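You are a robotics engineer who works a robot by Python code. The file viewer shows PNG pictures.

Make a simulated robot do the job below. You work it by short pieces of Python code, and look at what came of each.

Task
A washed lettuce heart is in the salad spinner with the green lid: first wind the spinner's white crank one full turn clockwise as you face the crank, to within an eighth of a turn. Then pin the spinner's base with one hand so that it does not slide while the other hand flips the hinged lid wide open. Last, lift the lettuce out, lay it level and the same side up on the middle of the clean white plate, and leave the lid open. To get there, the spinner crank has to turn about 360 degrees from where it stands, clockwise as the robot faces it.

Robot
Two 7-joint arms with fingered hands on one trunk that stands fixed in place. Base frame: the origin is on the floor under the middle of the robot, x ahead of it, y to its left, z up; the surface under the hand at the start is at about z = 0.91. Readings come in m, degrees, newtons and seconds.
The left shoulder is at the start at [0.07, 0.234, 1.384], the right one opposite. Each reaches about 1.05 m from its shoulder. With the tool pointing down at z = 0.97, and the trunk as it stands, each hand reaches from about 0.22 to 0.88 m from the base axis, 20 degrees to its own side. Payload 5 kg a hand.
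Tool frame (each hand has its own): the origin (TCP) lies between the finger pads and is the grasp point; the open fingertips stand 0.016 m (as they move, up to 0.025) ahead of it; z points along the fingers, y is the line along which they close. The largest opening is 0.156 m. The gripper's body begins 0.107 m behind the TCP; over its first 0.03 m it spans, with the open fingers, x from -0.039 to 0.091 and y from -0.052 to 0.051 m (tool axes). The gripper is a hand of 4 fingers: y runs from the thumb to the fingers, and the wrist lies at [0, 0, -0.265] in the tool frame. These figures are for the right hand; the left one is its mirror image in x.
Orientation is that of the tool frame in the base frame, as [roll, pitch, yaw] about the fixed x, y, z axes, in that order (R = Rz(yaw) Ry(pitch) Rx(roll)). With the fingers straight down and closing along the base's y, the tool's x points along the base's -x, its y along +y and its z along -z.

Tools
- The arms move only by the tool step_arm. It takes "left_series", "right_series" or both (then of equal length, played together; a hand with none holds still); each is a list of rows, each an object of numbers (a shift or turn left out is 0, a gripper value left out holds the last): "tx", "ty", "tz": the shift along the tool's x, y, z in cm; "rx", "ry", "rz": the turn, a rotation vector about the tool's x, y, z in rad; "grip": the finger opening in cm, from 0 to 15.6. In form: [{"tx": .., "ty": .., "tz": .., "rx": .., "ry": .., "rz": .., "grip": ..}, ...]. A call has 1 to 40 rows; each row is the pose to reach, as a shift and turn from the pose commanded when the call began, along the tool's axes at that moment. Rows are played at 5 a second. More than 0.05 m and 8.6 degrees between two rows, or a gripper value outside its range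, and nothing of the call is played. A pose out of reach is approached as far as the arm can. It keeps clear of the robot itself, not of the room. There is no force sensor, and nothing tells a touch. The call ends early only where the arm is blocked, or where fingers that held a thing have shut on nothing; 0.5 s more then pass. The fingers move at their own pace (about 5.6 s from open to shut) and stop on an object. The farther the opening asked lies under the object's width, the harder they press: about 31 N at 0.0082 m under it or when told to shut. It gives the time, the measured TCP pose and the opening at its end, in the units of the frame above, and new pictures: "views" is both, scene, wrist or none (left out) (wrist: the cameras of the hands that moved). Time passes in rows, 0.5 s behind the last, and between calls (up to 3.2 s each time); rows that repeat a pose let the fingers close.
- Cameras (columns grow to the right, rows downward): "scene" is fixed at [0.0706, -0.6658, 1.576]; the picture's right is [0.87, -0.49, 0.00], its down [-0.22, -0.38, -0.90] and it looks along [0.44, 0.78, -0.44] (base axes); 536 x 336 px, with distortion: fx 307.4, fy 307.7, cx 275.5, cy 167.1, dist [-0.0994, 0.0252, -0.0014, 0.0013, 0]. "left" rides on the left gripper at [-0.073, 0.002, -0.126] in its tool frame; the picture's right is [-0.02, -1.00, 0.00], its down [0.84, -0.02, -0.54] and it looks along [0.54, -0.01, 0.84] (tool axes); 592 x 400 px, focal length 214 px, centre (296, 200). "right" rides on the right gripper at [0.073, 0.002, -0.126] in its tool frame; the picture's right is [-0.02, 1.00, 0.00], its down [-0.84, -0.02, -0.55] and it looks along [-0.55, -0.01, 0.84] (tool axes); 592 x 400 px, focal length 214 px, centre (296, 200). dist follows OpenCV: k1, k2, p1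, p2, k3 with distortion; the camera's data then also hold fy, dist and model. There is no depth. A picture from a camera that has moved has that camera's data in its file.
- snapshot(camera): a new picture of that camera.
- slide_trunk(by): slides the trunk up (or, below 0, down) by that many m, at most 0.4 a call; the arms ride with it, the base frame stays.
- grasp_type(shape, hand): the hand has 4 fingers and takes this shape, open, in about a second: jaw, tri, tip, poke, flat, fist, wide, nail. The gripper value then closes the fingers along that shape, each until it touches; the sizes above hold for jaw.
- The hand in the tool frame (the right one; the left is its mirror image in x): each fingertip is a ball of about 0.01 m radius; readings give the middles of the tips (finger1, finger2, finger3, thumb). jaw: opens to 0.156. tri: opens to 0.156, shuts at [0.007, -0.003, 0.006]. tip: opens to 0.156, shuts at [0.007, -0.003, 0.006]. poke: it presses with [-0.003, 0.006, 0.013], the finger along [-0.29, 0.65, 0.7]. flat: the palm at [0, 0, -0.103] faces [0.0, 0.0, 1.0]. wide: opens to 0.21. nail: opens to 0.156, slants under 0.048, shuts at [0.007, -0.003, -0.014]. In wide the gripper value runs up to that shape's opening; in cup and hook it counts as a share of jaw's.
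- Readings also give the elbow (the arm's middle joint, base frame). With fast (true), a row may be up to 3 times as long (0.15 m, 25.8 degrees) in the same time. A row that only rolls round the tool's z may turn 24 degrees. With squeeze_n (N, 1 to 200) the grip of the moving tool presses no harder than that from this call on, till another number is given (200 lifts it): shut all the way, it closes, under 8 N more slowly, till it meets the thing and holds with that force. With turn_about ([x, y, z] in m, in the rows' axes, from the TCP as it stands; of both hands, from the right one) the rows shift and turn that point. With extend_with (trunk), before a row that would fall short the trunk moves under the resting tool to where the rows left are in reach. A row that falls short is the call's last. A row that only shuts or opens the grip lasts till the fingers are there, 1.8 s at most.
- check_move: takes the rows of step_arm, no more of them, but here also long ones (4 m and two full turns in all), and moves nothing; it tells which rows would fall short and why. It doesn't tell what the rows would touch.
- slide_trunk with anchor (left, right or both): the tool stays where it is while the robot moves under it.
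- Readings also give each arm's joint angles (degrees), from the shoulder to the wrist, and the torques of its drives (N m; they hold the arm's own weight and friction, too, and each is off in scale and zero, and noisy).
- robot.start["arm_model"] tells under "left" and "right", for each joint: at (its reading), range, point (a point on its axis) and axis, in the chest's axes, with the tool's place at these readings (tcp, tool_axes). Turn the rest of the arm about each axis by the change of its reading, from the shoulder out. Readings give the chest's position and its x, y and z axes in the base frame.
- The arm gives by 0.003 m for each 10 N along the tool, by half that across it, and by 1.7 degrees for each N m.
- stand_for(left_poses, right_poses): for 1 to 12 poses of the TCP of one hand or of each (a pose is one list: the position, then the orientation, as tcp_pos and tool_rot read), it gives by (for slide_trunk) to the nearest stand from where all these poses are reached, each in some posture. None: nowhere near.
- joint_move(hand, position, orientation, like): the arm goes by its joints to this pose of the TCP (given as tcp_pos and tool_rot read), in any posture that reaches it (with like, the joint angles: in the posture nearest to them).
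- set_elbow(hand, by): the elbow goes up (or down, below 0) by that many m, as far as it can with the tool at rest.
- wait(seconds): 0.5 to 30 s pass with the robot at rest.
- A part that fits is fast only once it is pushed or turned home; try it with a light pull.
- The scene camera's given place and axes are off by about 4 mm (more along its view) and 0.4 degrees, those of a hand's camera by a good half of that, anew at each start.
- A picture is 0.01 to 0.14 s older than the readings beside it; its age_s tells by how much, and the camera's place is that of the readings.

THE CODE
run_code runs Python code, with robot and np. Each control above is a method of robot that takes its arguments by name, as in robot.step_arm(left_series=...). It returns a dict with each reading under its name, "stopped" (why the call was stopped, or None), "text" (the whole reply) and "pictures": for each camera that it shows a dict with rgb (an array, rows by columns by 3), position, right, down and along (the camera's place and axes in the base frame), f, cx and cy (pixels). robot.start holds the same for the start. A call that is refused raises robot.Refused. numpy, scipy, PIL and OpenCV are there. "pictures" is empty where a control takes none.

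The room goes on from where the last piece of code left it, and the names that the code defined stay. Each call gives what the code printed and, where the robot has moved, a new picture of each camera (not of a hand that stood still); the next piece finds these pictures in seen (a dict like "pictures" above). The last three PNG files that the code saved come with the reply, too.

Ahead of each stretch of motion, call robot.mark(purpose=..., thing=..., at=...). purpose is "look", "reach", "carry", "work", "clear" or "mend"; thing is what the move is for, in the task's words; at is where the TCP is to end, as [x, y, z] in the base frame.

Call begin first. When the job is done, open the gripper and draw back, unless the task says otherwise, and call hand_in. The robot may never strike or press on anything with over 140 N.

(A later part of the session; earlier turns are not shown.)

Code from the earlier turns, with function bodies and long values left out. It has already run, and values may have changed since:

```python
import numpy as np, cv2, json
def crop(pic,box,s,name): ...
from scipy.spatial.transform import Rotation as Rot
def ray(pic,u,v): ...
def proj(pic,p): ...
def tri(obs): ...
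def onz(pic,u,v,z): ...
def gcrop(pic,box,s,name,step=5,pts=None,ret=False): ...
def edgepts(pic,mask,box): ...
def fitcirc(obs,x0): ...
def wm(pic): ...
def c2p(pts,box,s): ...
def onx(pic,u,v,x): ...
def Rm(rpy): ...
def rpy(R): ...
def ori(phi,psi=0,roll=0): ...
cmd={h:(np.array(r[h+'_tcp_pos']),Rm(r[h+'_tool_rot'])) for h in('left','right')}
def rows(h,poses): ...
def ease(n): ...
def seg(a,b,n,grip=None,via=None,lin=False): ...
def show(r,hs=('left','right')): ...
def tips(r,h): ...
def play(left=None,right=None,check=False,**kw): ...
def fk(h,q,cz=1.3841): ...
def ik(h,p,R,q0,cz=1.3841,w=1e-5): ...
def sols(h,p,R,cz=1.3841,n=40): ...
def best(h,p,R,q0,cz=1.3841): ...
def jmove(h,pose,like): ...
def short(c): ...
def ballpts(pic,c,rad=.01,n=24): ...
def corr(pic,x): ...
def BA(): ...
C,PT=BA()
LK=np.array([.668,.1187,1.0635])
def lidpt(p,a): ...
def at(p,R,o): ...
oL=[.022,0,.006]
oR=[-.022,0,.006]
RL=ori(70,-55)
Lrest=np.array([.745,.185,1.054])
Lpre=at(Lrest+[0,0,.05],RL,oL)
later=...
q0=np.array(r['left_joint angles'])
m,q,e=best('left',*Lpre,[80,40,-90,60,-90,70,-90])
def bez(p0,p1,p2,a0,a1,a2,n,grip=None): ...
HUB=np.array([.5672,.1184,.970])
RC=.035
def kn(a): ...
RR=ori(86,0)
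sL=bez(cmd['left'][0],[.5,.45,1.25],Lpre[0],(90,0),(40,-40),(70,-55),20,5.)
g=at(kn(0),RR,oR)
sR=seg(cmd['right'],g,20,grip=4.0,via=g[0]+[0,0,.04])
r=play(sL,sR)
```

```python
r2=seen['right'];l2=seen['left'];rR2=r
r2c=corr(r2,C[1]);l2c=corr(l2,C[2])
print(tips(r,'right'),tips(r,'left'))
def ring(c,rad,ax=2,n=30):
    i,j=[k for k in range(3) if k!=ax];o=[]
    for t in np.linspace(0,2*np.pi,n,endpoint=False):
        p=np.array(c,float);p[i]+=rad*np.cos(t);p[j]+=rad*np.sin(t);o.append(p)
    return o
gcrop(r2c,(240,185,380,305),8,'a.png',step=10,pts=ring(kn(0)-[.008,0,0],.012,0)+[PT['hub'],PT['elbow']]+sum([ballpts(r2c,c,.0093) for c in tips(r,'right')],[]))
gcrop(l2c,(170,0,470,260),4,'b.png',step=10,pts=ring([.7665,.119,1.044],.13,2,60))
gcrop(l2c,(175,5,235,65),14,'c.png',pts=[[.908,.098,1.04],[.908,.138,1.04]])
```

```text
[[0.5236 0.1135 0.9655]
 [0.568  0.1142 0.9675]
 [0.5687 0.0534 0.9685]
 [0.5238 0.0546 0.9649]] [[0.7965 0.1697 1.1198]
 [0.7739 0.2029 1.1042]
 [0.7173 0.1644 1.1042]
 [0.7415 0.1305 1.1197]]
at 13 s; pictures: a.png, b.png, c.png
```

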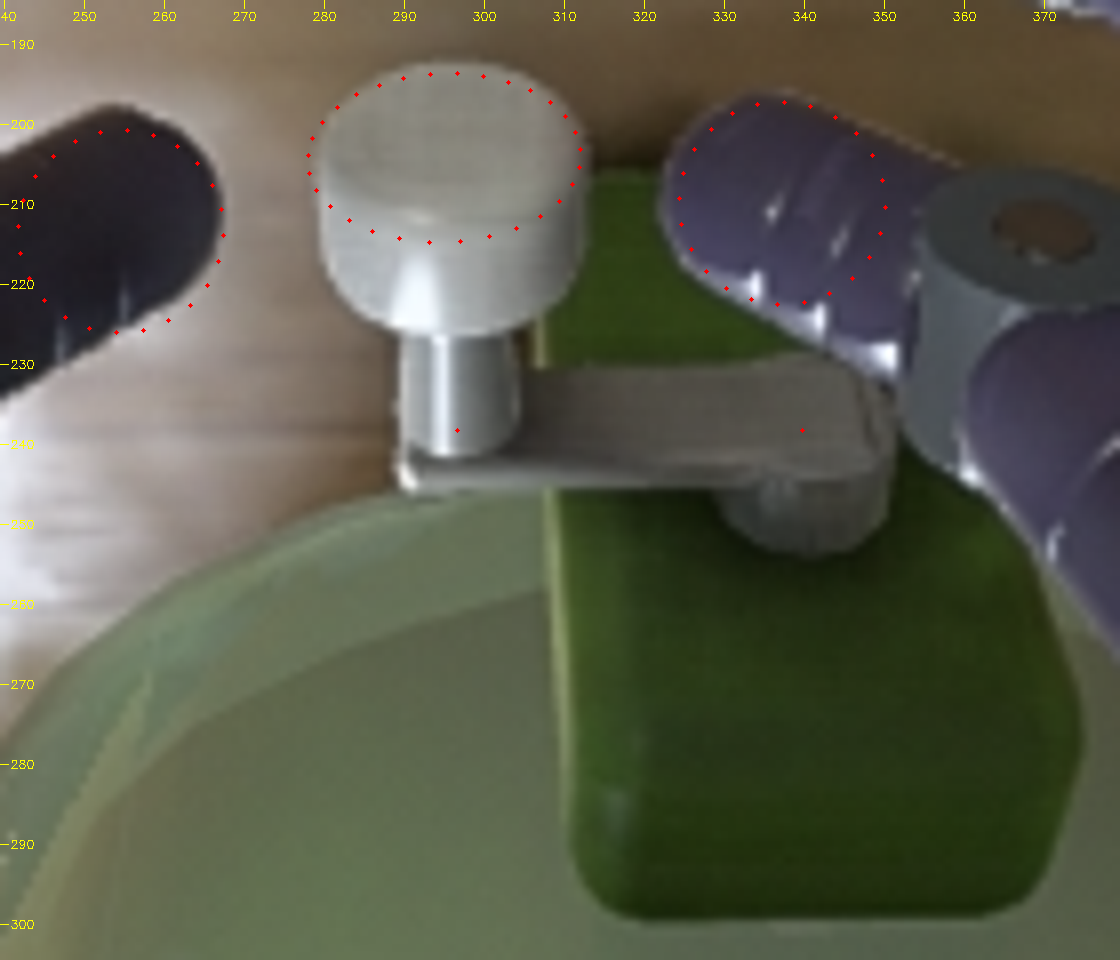

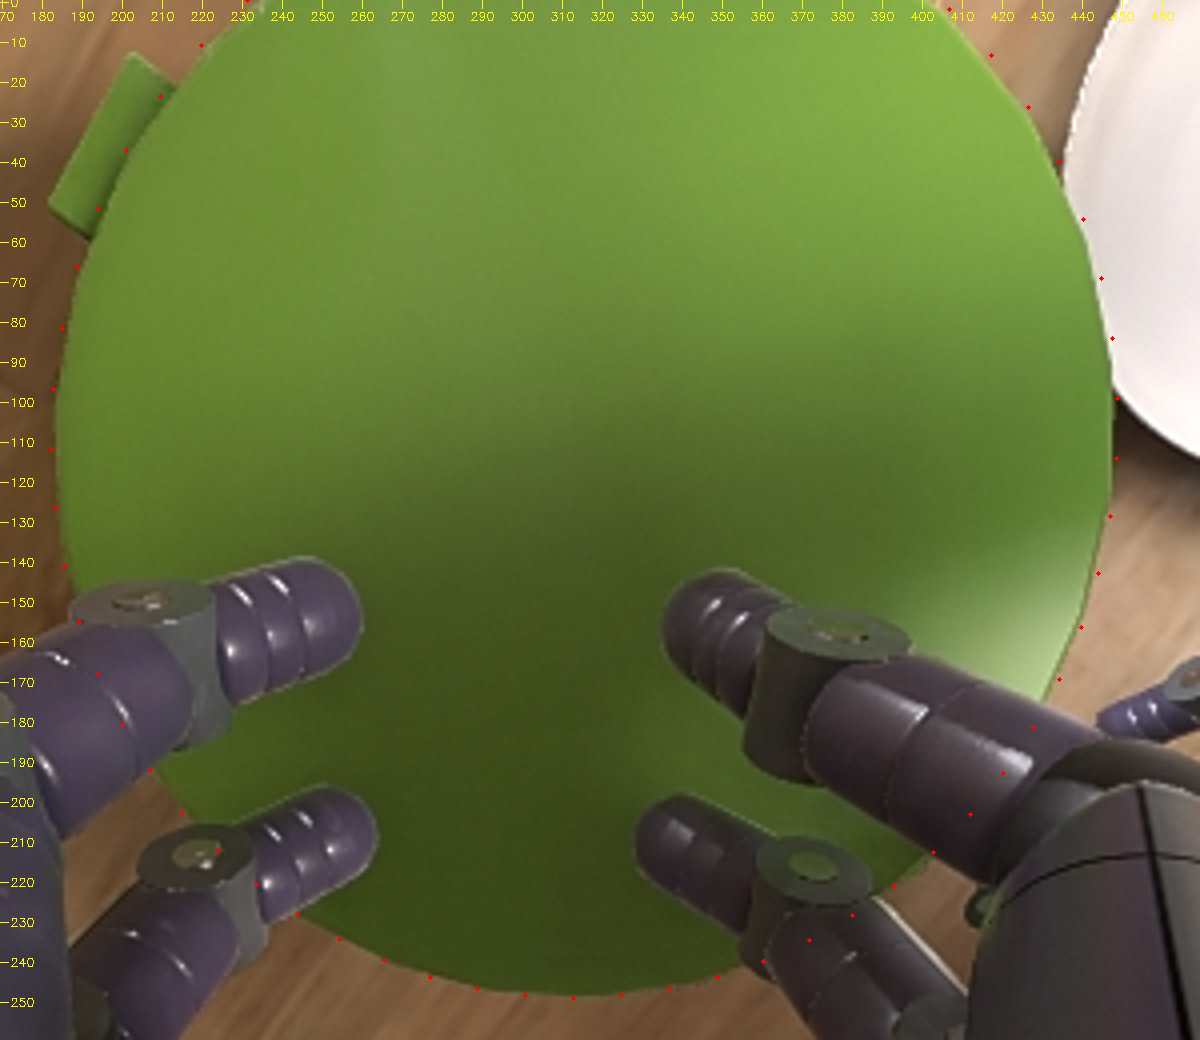

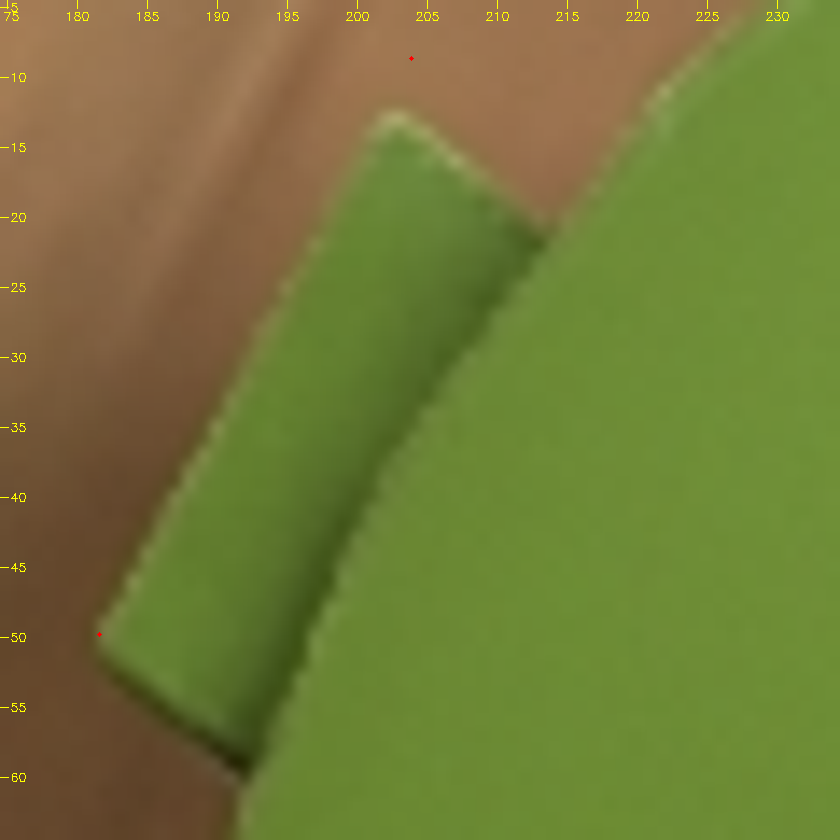

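```python
BR=np.array([-.0008,0,.002])
gl=at(Lrest+[0,0,-.0035],RL,oL)
sL=seg(cmd['left'],gl,7)
g=at(kn(0)+BR,RR,oR)
sR=seg(cmd['right'],g,7,grip=0.0)
robot.mark(purpose='reach',thing="spinner's white crank",at=[float(x) for x in g[0]])
r=play(sL,sR,squeeze_n=10)
print(tips(r,'right'),tips(r,'left'))
```

```text
t 14.5 stopped None chest z 1.4642
left [0.7536, 0.1707, 1.068] [179.9, 19.9, 125.0] w 0.0507 err mm [-2.1  1.   4.3]
  tips [[-0.0213, 0.0336, 0.0053], [0.0218, 0.0341, 0.0065], [0.0225, -0.0343, 0.0064], [-0.0219, -0.0339, 0.0057]]
  q [47.9, 33.0, -39.5, 68.3, -118.6, 80.6, -128.2] tau [24.55, 3.89, 6.31, 6.36, 0.77, 0.0, 0.06] elbow [0.3121, 0.4117, 1.2798]
right [0.5429, 0.085, 0.9751] [179.7, 4.2, -179.8] w 0.0053 err mm [-1.1  1.6 -1.4]
  tips [[0.0224, 0.0101, 0.0071], [-0.0222, 0.0213, 0.0063], [-0.022, -0.0206, 0.0055], [0.022, -0.0085, 0.0068]]
  q [43.8, 14.0, -61.4, 83.7, -139.3, 93.2, 145.1] tau [23.96, -5.64, 8.99, 8.54, 1.1, -0.13, 0.02] elbow [0.3244, -0.2919, 1.2251]
[[0.521  0.0951 0.9664]
 [0.5654 0.1064 0.9706]
 [0.5653 0.0645 0.9711]
 [0.5215 0.0765 0.9667]] [[0.7936 0.1721 1.0703]
 [0.771  0.2053 1.0545]
 [0.7146 0.1666 1.0543]
 [0.7388 0.1328 1.07  ]]
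at 14 s; pictures: scene, right, left
```

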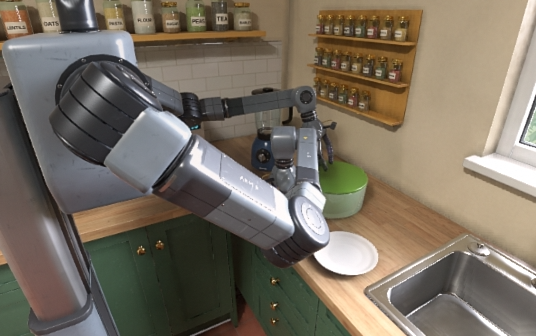

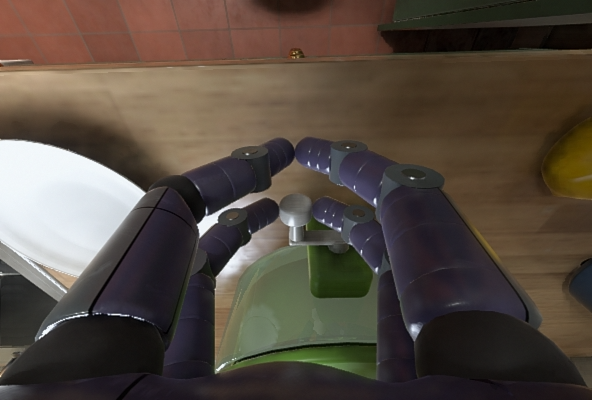

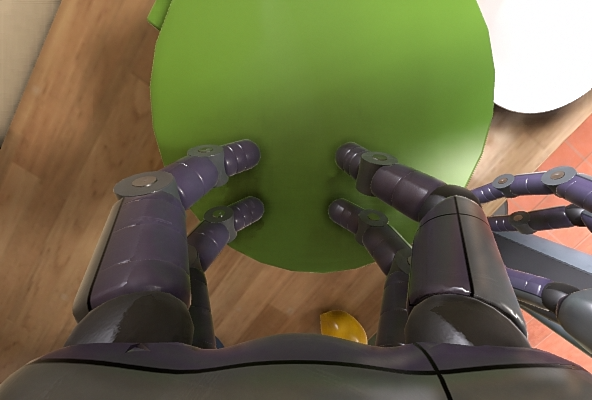

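```python
BR=np.array([0,-.0005,.0012])
sR=[at(kn(a)+BR,RR,oR) for a in(5,13,22,30)]
robot.mark(purpose='work',thing="spinner's white crank",at=[float(x) for x in at(kn(360),RR,oR)[0]])
r=play(right=sR,views='wrist')
def crankview(r,a,name='a.png'):
    p=corr(r['pictures']['right'],C[1]);print(tips(r,'right'),kn(a))
    gcrop(p,(220,170,380,305),7,name,step=10,pts=ring(kn(a)-[.008,0,0],.012,0)+[PT['hub']]+sum([ballpts(p,c,.0093,12) for c in tips(r,'right')],[]))
crankview(r,30)
```

```text
t 15.9 stopped None chest z 1.464
left [0.7537, 0.1708, 1.0684] [179.9, 19.8, 124.9] w 0.0498 err mm [-2.   1.1  4.7]
  tips [[-0.0213, 0.0336, 0.0053], [0.0218, 0.0341, 0.0065], [0.0225, -0.0343, 0.0064], [-0.0219, -0.0339, 0.0057]]
  q [48.0, 33.0, -39.5, 68.3, -118.6, 80.7, -128.1] tau [24.04, 4.08, 6.38, 6.35, 0.96, -0.13, 0.02] elbow [0.3121, 0.4117, 1.2798]
right [0.5432, 0.0882, 0.9571] [179.7, 4.2, -179.9] w 0.0037 err mm [-1.6  0.6 -1.1]
  tips [[0.0215, 0.0081, 0.0064], [-0.0223, 0.0161, 0.0054], [-0.0222, -0.019, 0.0059], [0.0215, -0.0071, 0.0054]]
  q [43.2, 13.2, -62.1, 81.5, -140.1, 91.3, 144.7] tau [23.71, -6.95, 8.77, 9.56, 1.36, -0.44, 0.06] elbow [0.3165, -0.2865, 1.2164]
[[0.5222 0.0963 0.9492]
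 [0.5658 0.1044 0.9534]
 [0.5658 0.0693 0.9527]
 [0.5222 0.0811 0.9501]] [0.5672 0.0881 0.9525]
at 16 s; pictures: scene, right, a.png
```

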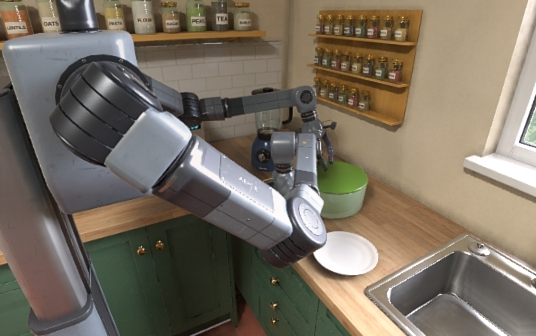

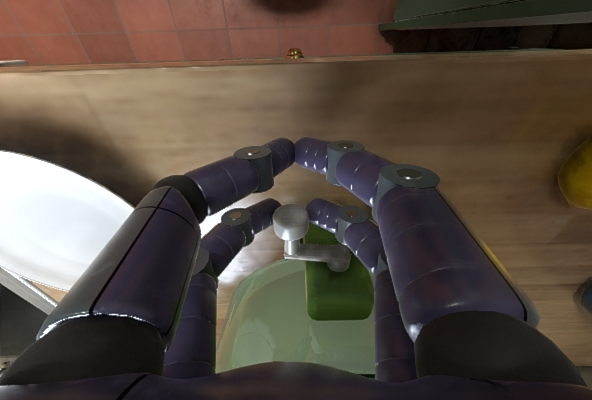

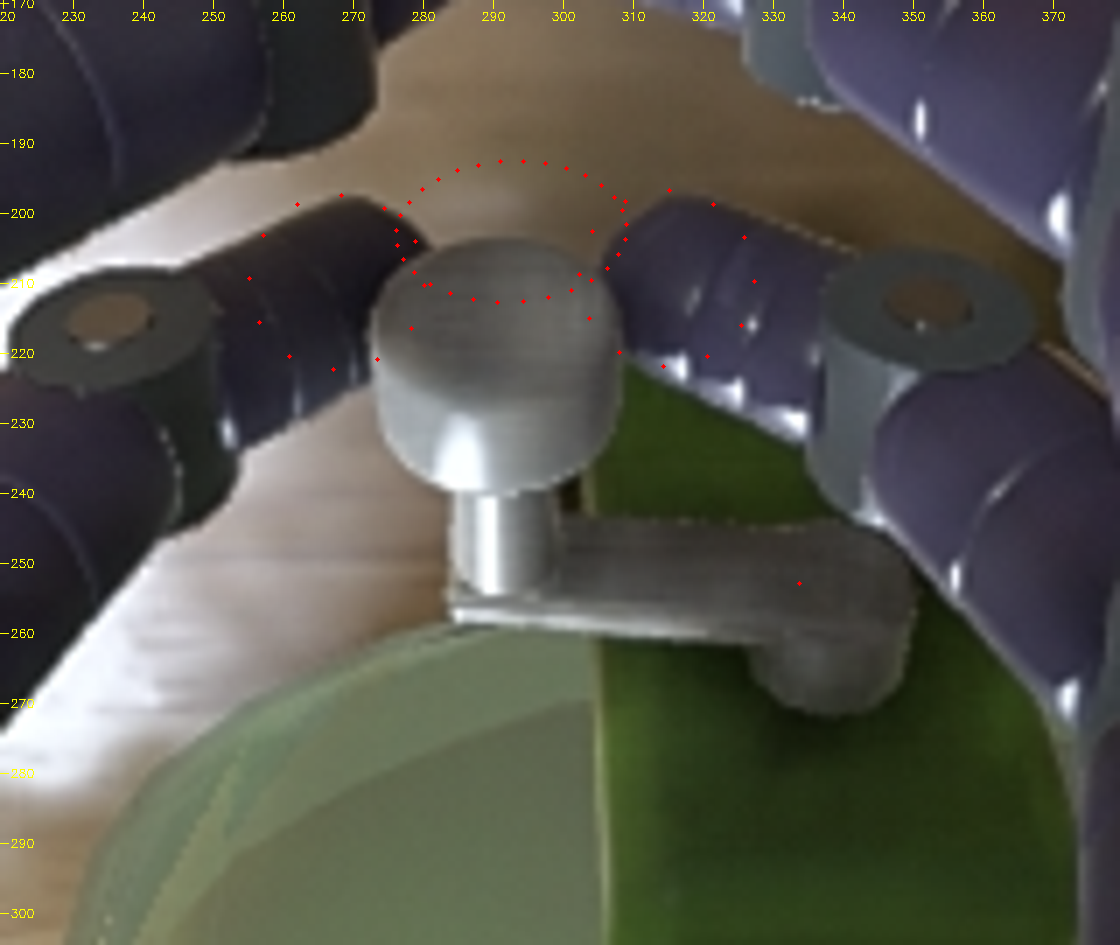

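```python
r3=r['pictures']['right'];r3c=corr(r3,C[1])
def totool(r,h,p): return (np.array(p)-r[h+'_tcp_pos'])@Rm(r[h+'_tool_rot'])
def ontoolx(r,h,pic,u,v,x):
    o,d=ray(pic,u,v);o=totool(r,h,o);d=d@Rm(r[h+'_tool_rot']);return o+d*(x-o[0])/d[0]
for x in(.010,.0115,.013):
    print('distal joints',x,ontoolx(r,'right',r3c,352,212,-.022+x),ontoolx(r,'right',r3c,235.5,215,-.022+x),ontoolx(r,'right',r3c,344,146.5,.022+x),'2nd',ontoolx(r,'right',r3c,407,174,.022+x))
for nm,p,k,hb,bx in(('r2',r2c,(296,202.5),(341,236.8),[(310.5,285),(374.7,277)]),('r3',r3c,(290.5,215.3),(339.3,253),[(306.5,305),(377,300)])):
    a=onx(p,*k,.5592);b=onx(p,*hb,.595);print(nm,'knob',a,'hub',b,'angle',np.degrees(np.arctan2(b[2]-a[2],b[1]-a[1])),np.hypot(*(a-b)[1:]))
print('arm edge',onx(r3c,302,243.5,.595),onx(r3c,331,245,.595),' before',onx(r2c,306,230.3,.595),onx(r2c,333,230,.595))
print('box foot corner',onz(r2c,325,205.5,.91))
l3=robot.snapshot(camera='left')['pictures']['left']
gcrop(corr(l3,C[2]),(130,0,520,290),3,'b.png',step=10,pts=ring([.7665,.119,1.044],.13,2,60))
gcrop(r3c,(200,190,400,390),5,'a.png',step=10,pts=ring([.7665,.119,1.034],.13,2,60)+ring([.7665,.119,.91],.13,2,60))
```

```text
distal joints 0.01 [-0.012   0.0386 -0.0129] [-0.012  -0.0368 -0.0134] [ 0.032   0.0291 -0.0138] 2nd [ 0.032   0.0477 -0.0477]
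distal joints 0.0115 [-0.0105  0.038  -0.0149] [-0.0105 -0.0361 -0.0154] [ 0.0335  0.0282 -0.0181] 2nd [ 0.0335  0.0461 -0.0507]
distal joints 0.013 [-0.009   0.0374 -0.0169] [-0.009  -0.0353 -0.0174] [ 0.035   0.0272 -0.0223] 2nd [ 0.035   0.0444 -0.0536]
r2 knob [0.5592 0.0841 0.9688] hub [0.595  0.1196 0.9692] angle 0.6047010876313145 0.035509790326450616
r3 knob [0.5592 0.0868 0.9671] hub [0.595  0.1226 0.971 ] angle 6.250079611248444 0.035995716435534
arm edge [0.595  0.0945 0.9608] [0.595  0.1174 0.963 ]  before [0.595  0.0917 0.961 ] [0.595  0.1143 0.9613]
box foot corner [0.6098 0.1144 0.91  ]
at 16 s; pictures: b.png, a.png
```

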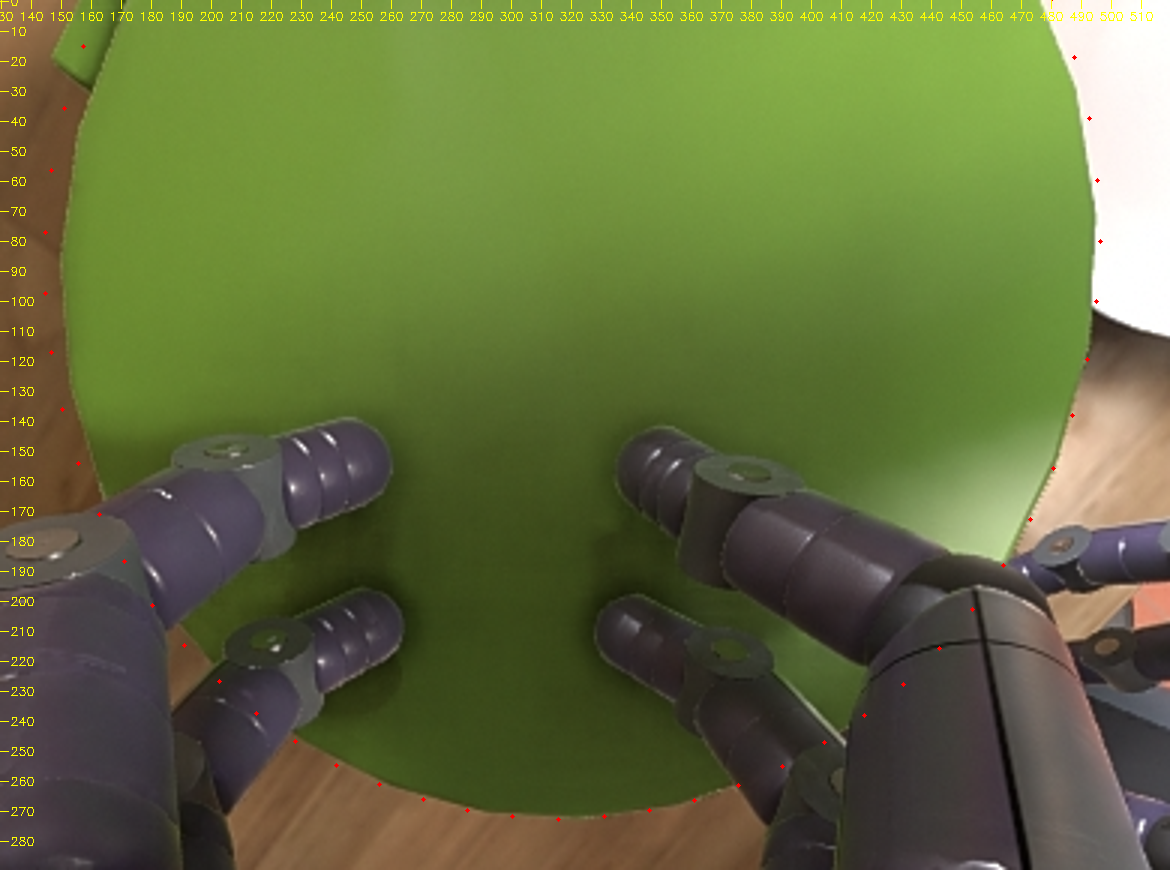

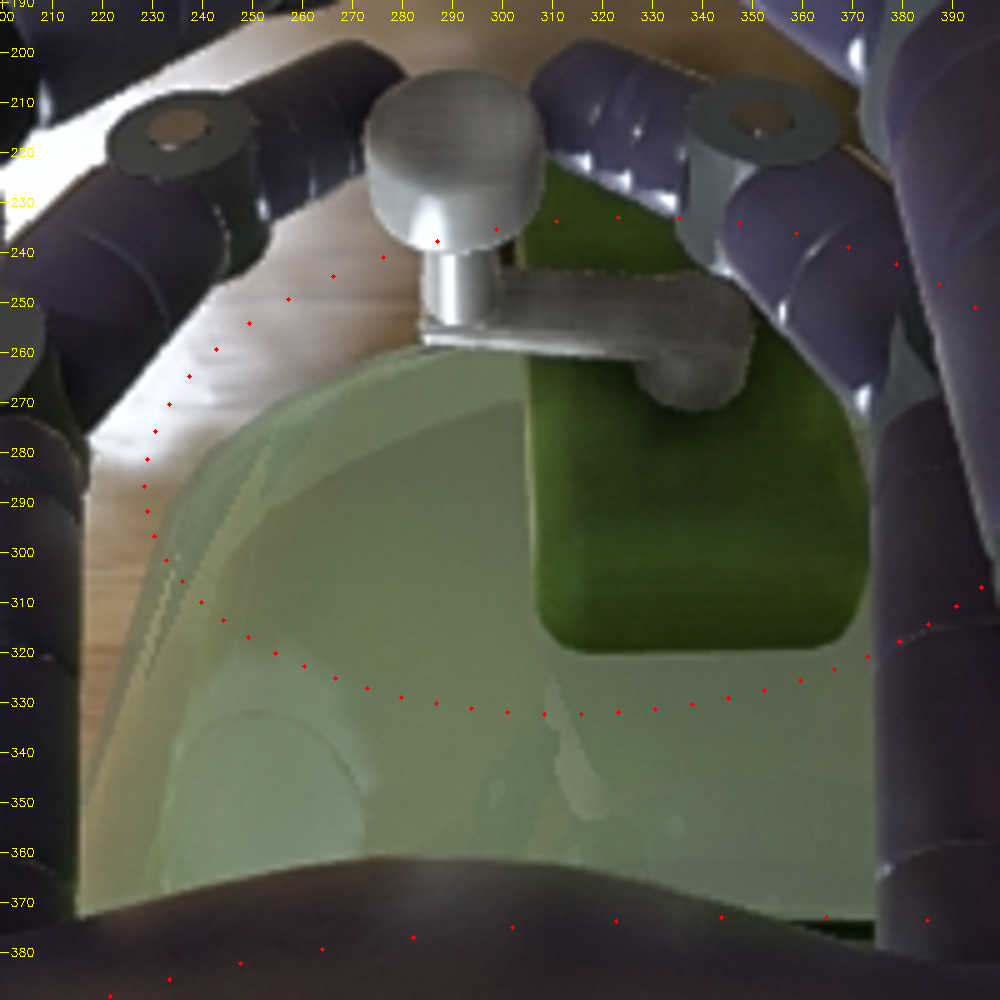

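```python
HUB=np.array([.5672,.1218,.970]);RC=.0352
BR=np.array([.001,0,.001]);D=.0215
def drive(a,extra=0):
    # pose of the far finger pair for crank angle a: one fingertip (or the V of both) stays behind the knob
    w=float(np.interp(a,[0,125,170,228,255,400],[3,3,1.35,1.35,3,3]));h=w/200+.01;d=D+extra
    if a<=200:
        g=np.radians(max(103-a,-39));p=kn(a)+[0,-d*np.cos(g)+h,d*np.sin(g)]
    else:
        g=np.radians(max(a-283,-39));p=kn(a)+[0,d*np.cos(g)-h,d*np.sin(g)]
    return (*at(p+BR,RR,oR),w)
k=kn(6)
robot.mark(purpose='mend',thing="spinner's white crank",at=[float(x) for x in drive(45)[0]])
r=play(right=[(*cmd['right'],3.0)],squeeze_n=200)
sR=[at(k+BR+[0,0,.002],RR,oR),at(k+BR+[0,.006,.018],RR,oR),at(k+BR+[0,.02,.026],RR,oR),drive(6,.002)]+[drive(a) for a in(12,20,28,37,45)]
sL=seg(cmd['left'],at(Lrest+[0,0,-.0125],RL,oL),4);sL+=[sL[-1]]*(len(sR)-4)
r=play(sL,sR,views='wrist')
crankview(r,45)
```

```text
t 17.2 stopped None chest z 1.464
left [0.7537, 0.1709, 1.0684] [179.9, 19.8, 124.9] w 0.0502 err mm [-2.   1.2  4.7]
  tips [[-0.0213, 0.0336, 0.0053], [0.0218, 0.0341, 0.0065], [0.0225, -0.0343, 0.0064], [-0.0219, -0.0339, 0.0057]]
  q [48.0, 33.0, -39.5, 68.3, -118.6, 80.7, -128.2] tau [23.84, 4.29, 6.52, 6.29, 0.85, -0.1, 0.05] elbow [0.3139, 0.4066, 1.2785]
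right [0.544, 0.0882, 0.9567] [179.7, 4.2, -179.8] w 0.0311 err mm [-0.8  0.6 -1.5]
  tips [[0.0227, 0.024, 0.0062], [-0.0217, 0.0239, 0.0059], [-0.0227, -0.0248, 0.0061], [0.022, -0.0251, 0.0064]]
  q [43.2, 13.1, -62.1, 81.5, -140.1, 91.3, 144.7] tau [24.09, -5.03, 8.46, 8.9, 1.1, -0.1, -0.05] elbow [0.3165, -0.2865, 1.2164]
t 20.0 stopped None chest z 1.4644
left [0.7539, 0.1709, 1.0684] [179.9, 19.5, 124.9] w 0.0495 err mm [-1.8  1.2 13.7]
  tips [[-0.0213, 0.0336, 0.0053], [0.0218, 0.0341, 0.0065], [0.0225, -0.0343, 0.0064], [-0.0219, -0.0339, 0.0057]]
  q [48.4, 32.7, -39.8, 67.6, -118.7, 80.7, -128.3] tau [15.44, 3.22, 0.79, 2.6, -0.23, 0.27, -0.01] elbow [0.3173, 0.4076, 1.28]
right [0.5464, 0.1107, 0.9677] [179.7, 4.2, -179.8] w 0.0307 err mm [ 0.6  0.2 -1.1]
  tips [[0.0227, 0.024, 0.0062], [-0.0217, 0.0239, 0.0059], [-0.0227, -0.0248, 0.0061], [0.022, -0.0251, 0.0064]]
  q [44.7, 9.9, -62.4, 78.9, -140.3, 92.0, 145.3] tau [24.86, -6.76, 8.97, 8.59, 1.14, -0.01, -0.02] elbow [0.3291, -0.2655, 1.2236]
[[0.5241 0.1347 0.96  ]
 [0.5684 0.1347 0.9635]
 [0.5696 0.086  0.9631]
 [0.525  0.0856 0.9596]] [0.5672 0.0969 0.9451]
at 20 s; pictures: scene, right, a.png
```

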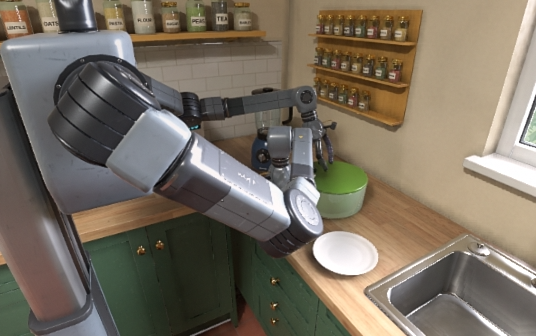

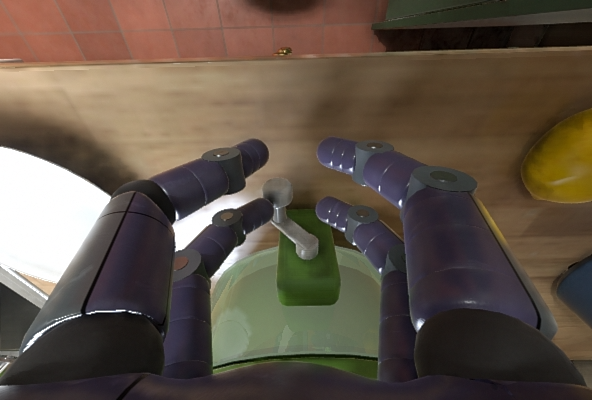

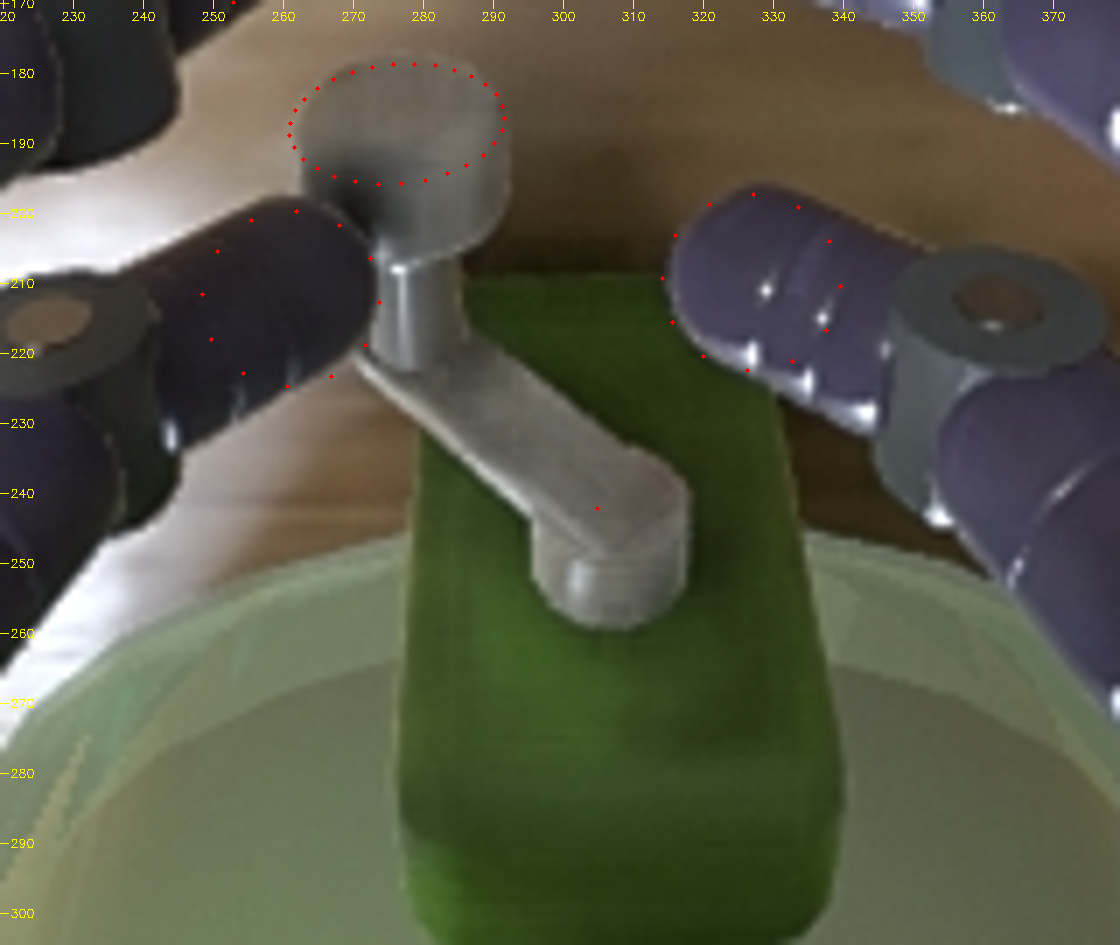

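```python
BR=np.array([-.001,0,.001]);HUB=np.array([.5672,.1214,.970])
robot.mark(purpose='work',thing="spinner's white crank",at=[float(x) for x in drive(360)[0]])
sR=[drive(a) for a in np.linspace(45,215,15)[1:]]
r=play(right=sR,views='wrist')
crankview(r,215)
```

```text
t 23.3 stopped None chest z 1.4644
left [0.754, 0.1708, 1.0681] [179.9, 19.5, 124.9] w 0.05 err mm [-1.7  1.1 13.4]
  tips [[-0.0213, 0.0336, 0.0053], [0.0218, 0.0341, 0.0065], [0.0222, -0.0357, 0.0068], [-0.0219, -0.0339, 0.0057]]
  q [48.4, 32.7, -39.8, 67.6, -118.7, 80.7, -128.3] tau [15.12, 2.78, 1.17, 2.6, -0.18, 0.16, -0.02] elbow [0.3173, 0.4076, 1.28]
right [0.5431, 0.1507, 0.9809] [179.8, 4.3, -179.9] w 0.0138 err mm [-0.7  0.5 -1.2]
  tips [[0.0223, 0.0165, 0.0068], [-0.0213, 0.0191, 0.007], [-0.0222, -0.0184, 0.0071], [0.022, -0.0161, 0.0052]]
  q [46.6, 4.2, -63.1, 74.7, -141.1, 93.0, 147.0] tau [25.3, -7.8, 8.61, 8.37, 0.95, 0.05, 0.02] elbow [0.3376, -0.2315, 1.2315]
[[0.5213 0.1672 0.9725]
 [0.5648 0.1699 0.9756]
 [0.5658 0.1324 0.9754]
 [0.5216 0.1346 0.974 ]] [0.5672 0.1502 0.9902]
at 23 s; pictures: scene, right, a.png
```

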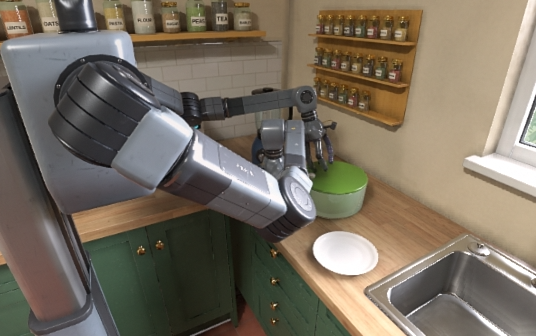

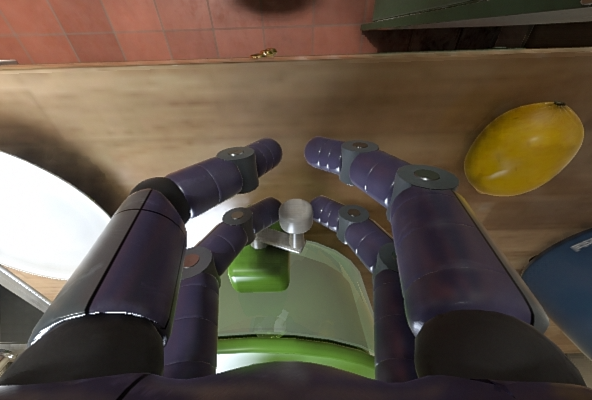

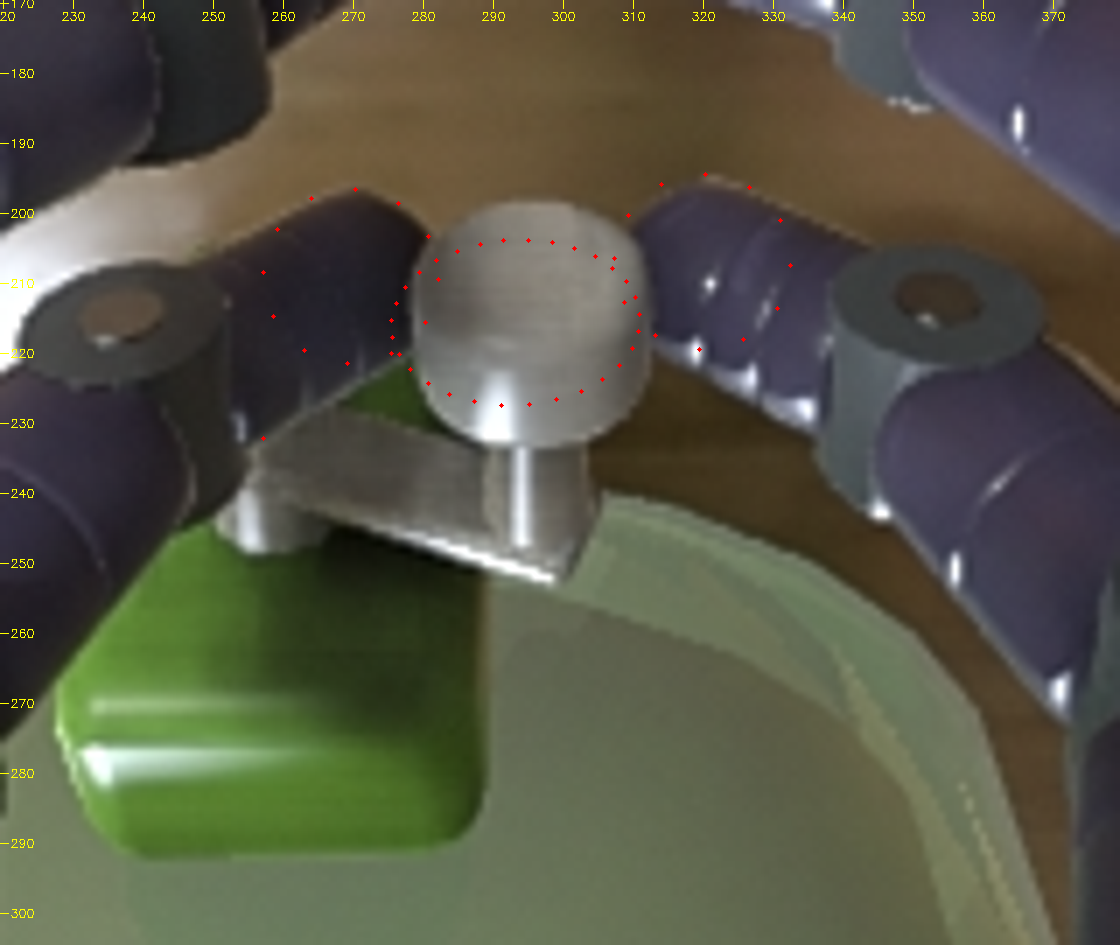

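```python
def drive(a,extra=0):
    w=float(np.interp(a,[0,238,272,400],[1.35,1.35,3,3]));h=w/200+.01;d=D+extra
    g=np.radians(max(a-283,-39));p=kn(a)+[0,d*np.cos(g)-h,d*np.sin(g)]
    return (*at(p+BR,RR,oR),w)
BR=np.array([0,0,.001])
sR=[drive(a) for a in np.linspace(215,360,14)[1:]]
r=play(right=sR,views='wrist')
crankview(r,360)
```

```text
t 26.4 stopped None chest z 1.4644
left [0.754, 0.1702, 1.0684] [179.9, 19.6, 124.9] w 0.05 err mm [-1.7  0.5 13.7]
  tips [[-0.0213, 0.0336, 0.0053], [0.0218, 0.0341, 0.0065], [0.0222, -0.0357, 0.0068], [-0.0219, -0.0339, 0.0057]]
  q [48.3, 32.7, -39.8, 67.7, -118.6, 80.7, -128.2] tau [15.53, 4.15, 0.87, 2.78, -0.44, 0.47, -0.05] elbow [0.3173, 0.4076, 1.28]
right [0.5438, 0.0648, 0.9946] [179.8, 4.3, -179.9] w 0.0292 err mm [-1.  -1.2 -1.8]
  tips [[0.0211, 0.0238, 0.0063], [-0.0219, 0.0223, 0.0062], [-0.0217, -0.0246, 0.0072], [0.0215, -0.0237, 0.0058]]
  q [44.9, 16.8, -60.9, 86.7, -137.2, 94.8, 145.1] tau [24.38, -4.88, 9.14, 8.22, 1.14, 0.02, 0.0] elbow [0.3241, -0.3109, 1.2301]
[[0.5232 0.0886 0.9868]
 [0.5661 0.0872 0.9901]
 [0.566  0.0403 0.989 ]
 [0.5228 0.0411 0.9871]] [0.5672 0.0862 0.97  ]
at 26 s; pictures: scene, right, a.png
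```

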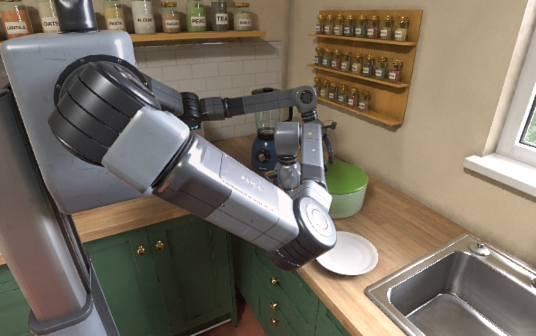

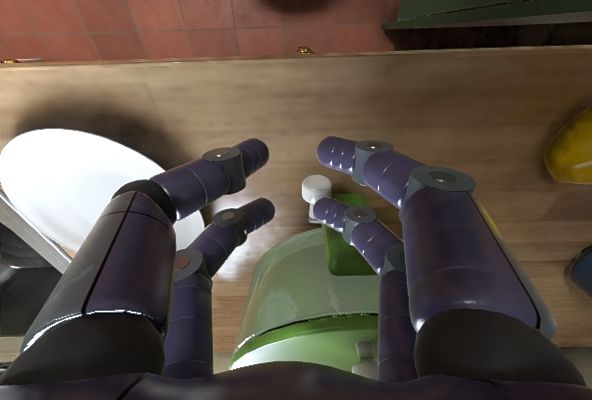

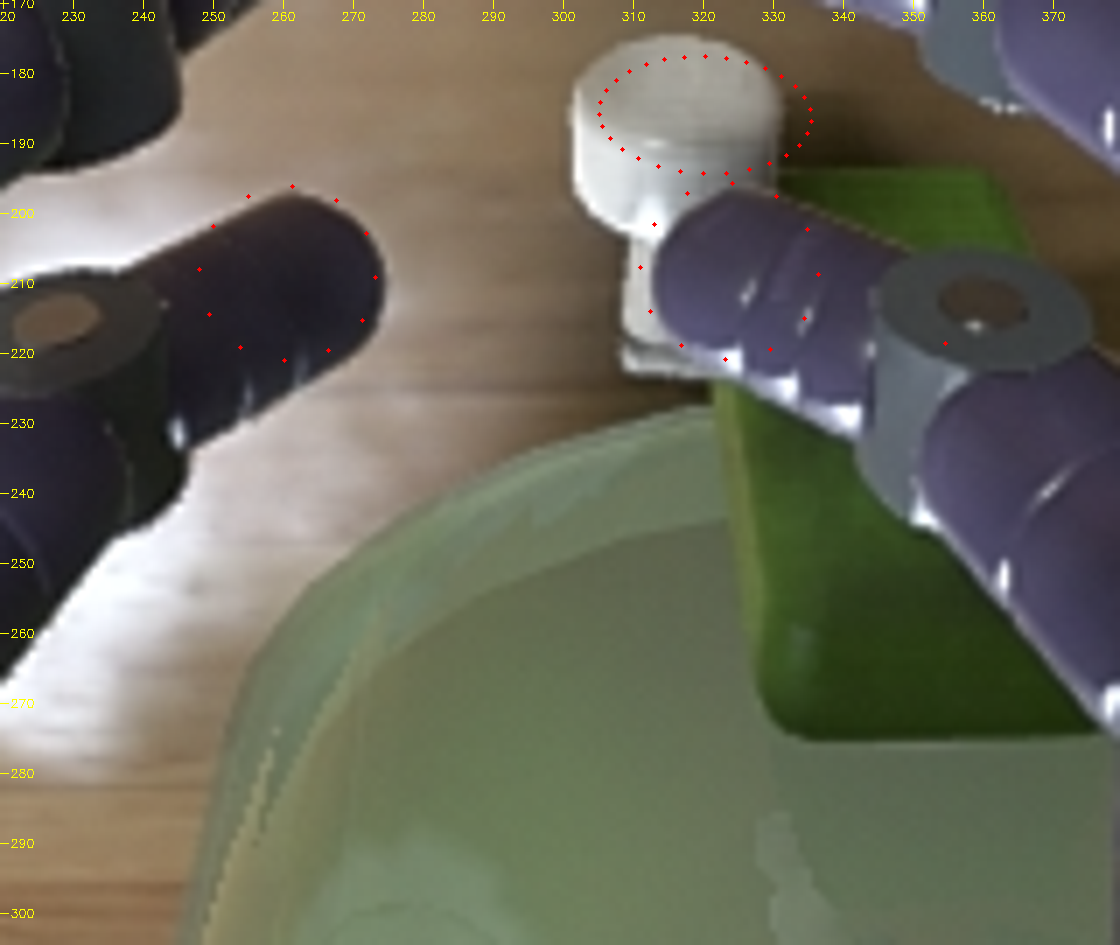

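```python
r4c=corr(r['pictures']['right'],C[1])
print('knob',onx(r4c,316.2,183,.5592),'box rear top',onx(r4c,350,275,.637))
def caps(h,q,cz=1.4644):
    p,R,pts=fk(h,q,cz)
    q2=np.array(q,float);q2[5]+=1;ax=Rot.from_matrix(fk(h,q2,cz)[1]@R.T).as_rotvec();ax/=np.linalg.norm(ax)
    e=pts[5]+ax*((pts[4]-pts[5])@ax)
    cam=p+R@np.array([.073 if h=='right' else -.073,0,-.126])
    return [(pts[4],e,.05),(pts[5],p-R[:,2]*.12,.055),(cam,cam,.025),(pts[3],pts[4],.06)]
def clear(ql,qr):
    t=np.linspace(0,1,15)[:,None];m=9
    for a,b,ra in caps('left',ql):
        for c,d,rb in caps('right',qr):
            m=min(m,np.linalg.norm((a+(b-a)*t)[:,None]-(c+(d-c)*t)[None],axis=2).min()-ra-rb)
    return m
def lean(R,a): return Rot.from_euler('x',a,degrees=True).as_matrix()@R
for phi,psi,ln in((66,0,0),(66,0,15),(66,0,25),(60,0,25),(62,10,25)):
    Rp=lean(ori(phi,psi),ln);pp=at([.621,.115,1.009],Rp,[-.022,-.01,.006])
    qr,e=ik('right',*pp,np.array(r['right_joint angles']),1.4644)
    print(phi,psi,ln,np.round(qr),round(e,4),'near tips',pp[0]+Rp@[.022,-.01,.006],'dip',pp[0]+Rp@[.022,-.029,-.016])
    for fl in(90,80,72):
        ql,e=ik('left',*at(LK,ori(fl),oL),np.array(r['left_joint angles']),1.4644)
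        print('    L',fl,np.round(ql),round(clear(ql,qr),3))
```

```text
knob [0.5592 0.0833 0.9662] box rear top [0.637  0.1137 1.0001]
66 0 0 [  48.   11.  -67.   87. -154.   87.  153.] 0.0 near tips [0.5808 0.115  0.9911] dip [0.5719 0.096  1.0112]
    L 90 [  51.   24.  -43.   72. -133.  101.  -62.] 0.041
    L 80 [  44.   27.  -39.   84. -139.   97.  -59.] 0.004
    L 72 [  39.   29.  -37.   92. -144.   92.  -57.] -0.027
66 0 15 [  41.   19.  -60.   93. -149.   74.  152.] 0.0 near tips [0.5808 0.1196 0.9917] dip [0.5719 0.0961 1.0062]
    L 90 [  51.   24.  -43.   72. -133.  101.  -62.] 0.051
    L 80 [  44.   27.  -39.   84. -139.   97.  -59.] 0.032
    L 72 [  39.   29.  -37.   92. -144.   92.  -57.] 0.016
66 0 25 [  35.   23.  -56.   96. -145.   64.  150.] 0.0 near tips [0.5808 0.1226 0.9928] dip [0.5719 0.0968 1.003 ]
    L 90 [  51.   24.  -43.   72. -133.  101.  -62.] 0.056
    L 80 [  44.   27.  -39.   84. -139.   97.  -59.] 0.039
    L 72 [  39.   29.  -37.   92. -144.   92.  -57.] 0.024
60 0 25 [  34.   24.  -58.   99. -153.   62.  156.] 0.0 near tips [0.5829 0.1243 0.9891] dip [0.5719 0.099  0.9983]
    L 90 [  51.   24.  -43.   72. -133.  101.  -62.] 0.068
    L 80 [  44.   27.  -39.   84. -139.   97.  -59.] 0.051
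    L 72 [  39.   29.  -37.   92. -144.   92.  -57.] 0.036
62 10 25 [  34.   27.  -58.   99. -146.   56.  143.] 0.0 near tips [0.5827 0.1176 0.9874] dip [0.5759 0.0908 0.9964]
    L 90 [  51.   24.  -43.   72. -133.  101.  -62.] 0.071
    L 80 [  44.   27.  -39.   84. -139.   97.  -59.] 0.054
    L 72 [  39.   29.  -37.   92. -144.   92.  -57.] 0.04
at 26 s; pictures: none, as the robot has not moved
```

```python
Rp=lean(ori(66,0),20);oP=[-.022,-.01,.006]
PIN=np.array([.621,.116,1.009])
a=at(PIN+[0,0,.008],Rp,oP)
sR=seg(cmd['right'],a,10,grip=0.0,via=[.555,.08,1.045])+[at(PIN+[0,0,dz],Rp,oP) for dz in(.002,-.003,-.007)]
RL0=ori(84)
b=at(LK+[0,0,.022],RL0,oL)
sL=seg(cmd['left'],at(Lrest+[0,0,.01],RL,oL),3,lin=True)
sL+=seg(sL[-1],b,9,grip=4.5,via=[.72,.14,1.125],lin=True)+[at(LK+[0,0,.012],RL0,oL)]
print(short(robot.check_move(left_series=rows('left',sL),right_series=rows('right',sR))))
robot.mark(purpose='reach',thing="spinner's base (to pin it) and the hinged lid's knob",at=[float(x) for x in sR[-1][0]])
r=play(sL,sR)
print(tips(r,'right'),tips(r,'left'))
```

```text
every row is in reach
t 30.4 stopped None chest z 1.4632
left [0.6882, 0.1191, 1.0844] [180.0, 6.0, 179.9] w 0.0439 err mm [-1.1  0.4  0.6]
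  tips [[-0.0215, 0.0323, 0.0057], [0.0215, 0.0324, 0.0059], [0.0218, -0.0319, 0.0052], [-0.0215, -0.0321, 0.0069]]
  q [48.8, 27.1, -42.4, 79.7, -134.4, 98.9, -59.2] tau [28.99, 1.31, 9.82, 8.39, 1.34, -0.1, 0.02] elbow [0.331, 0.3732, 1.2658]
right [0.6022, 0.1269, 1.0049] [158.2, 23.0, 171.3] w 0.0015 err mm [3.7 0.3 2.7]
  tips [[0.0226, 0.0075, 0.0061], [-0.0221, 0.01, 0.0057], [-0.0217, -0.0055, 0.003], [0.0224, -0.008, 0.005]]
  q [37.4, 20.3, -57.6, 94.3, -148.4, 69.0, 151.0] tau [15.74, -3.41, 4.14, 6.39, 1.41, 0.29, 0.02] elbow [0.2909, -0.3289, 1.2072]
[[0.5841 0.139  0.9934]
 [0.6246 0.135  1.0121]
 [0.6232 0.1196 1.0089]
 [0.5839 0.1241 0.9891]] [[0.7102 0.1514 1.081 ]
 [0.6675 0.1515 1.0763]
 [0.667  0.0872 1.0769]
 [0.7102 0.087  1.0798]]
at 30 s; pictures: scene, right, left
```

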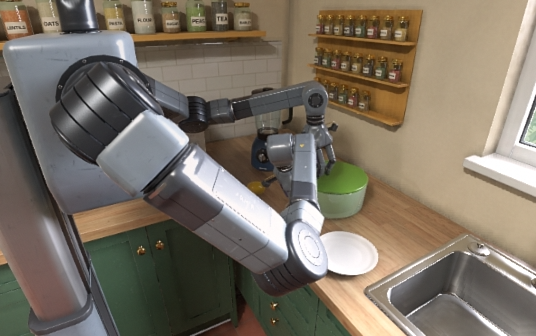

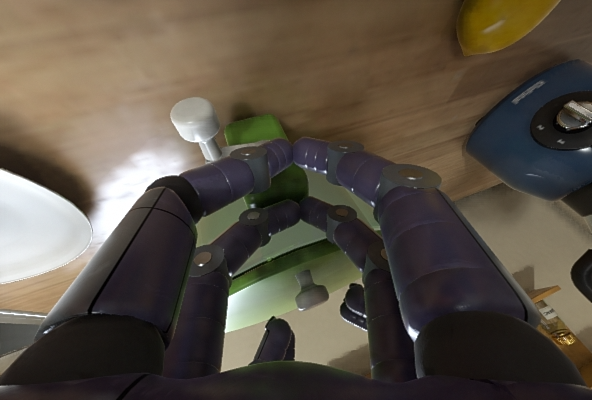

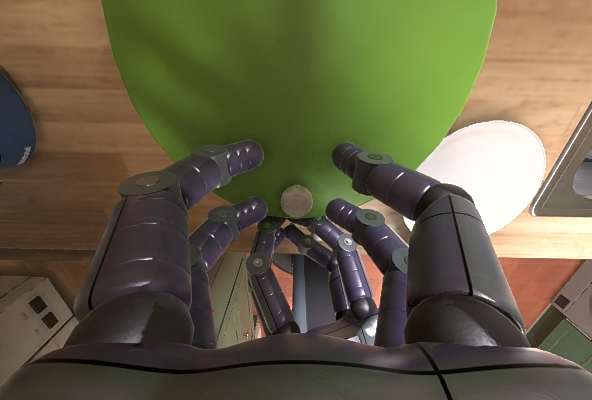

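```python
l5=corr(seen['left'],C[2]);r5=corr(seen['right'],C[1]);rL5=r
gcrop(l5,(220,160,380,290),7,'a.png',step=10,pts=ring(LK+[0,0,.0055],.013)+ring([.7665,.119,1.044],.129,2,90)+sum([ballpts(l5,c,.0093,12) for c in tips(r,'left')],[]))
gcrop(r5,(160,90,390,340),4,'b.png',step=10,pts=ring(LK+[0,0,.0055],.013)+ring([.5592,.0833,.9662],.012,0)+sum([ballpts(r5,c,.0093,12) for c in tips(r,'left')],[]))
print(tri([(l5,296.5,201),(r5,311.5,296.5)]))
```

```text
(array([0.6673, 0.1181, 1.0624]), [array([-1.3,  0.1]), array([-1.3,  0.5])])
at 30 s; pictures: a.png, b.png
```

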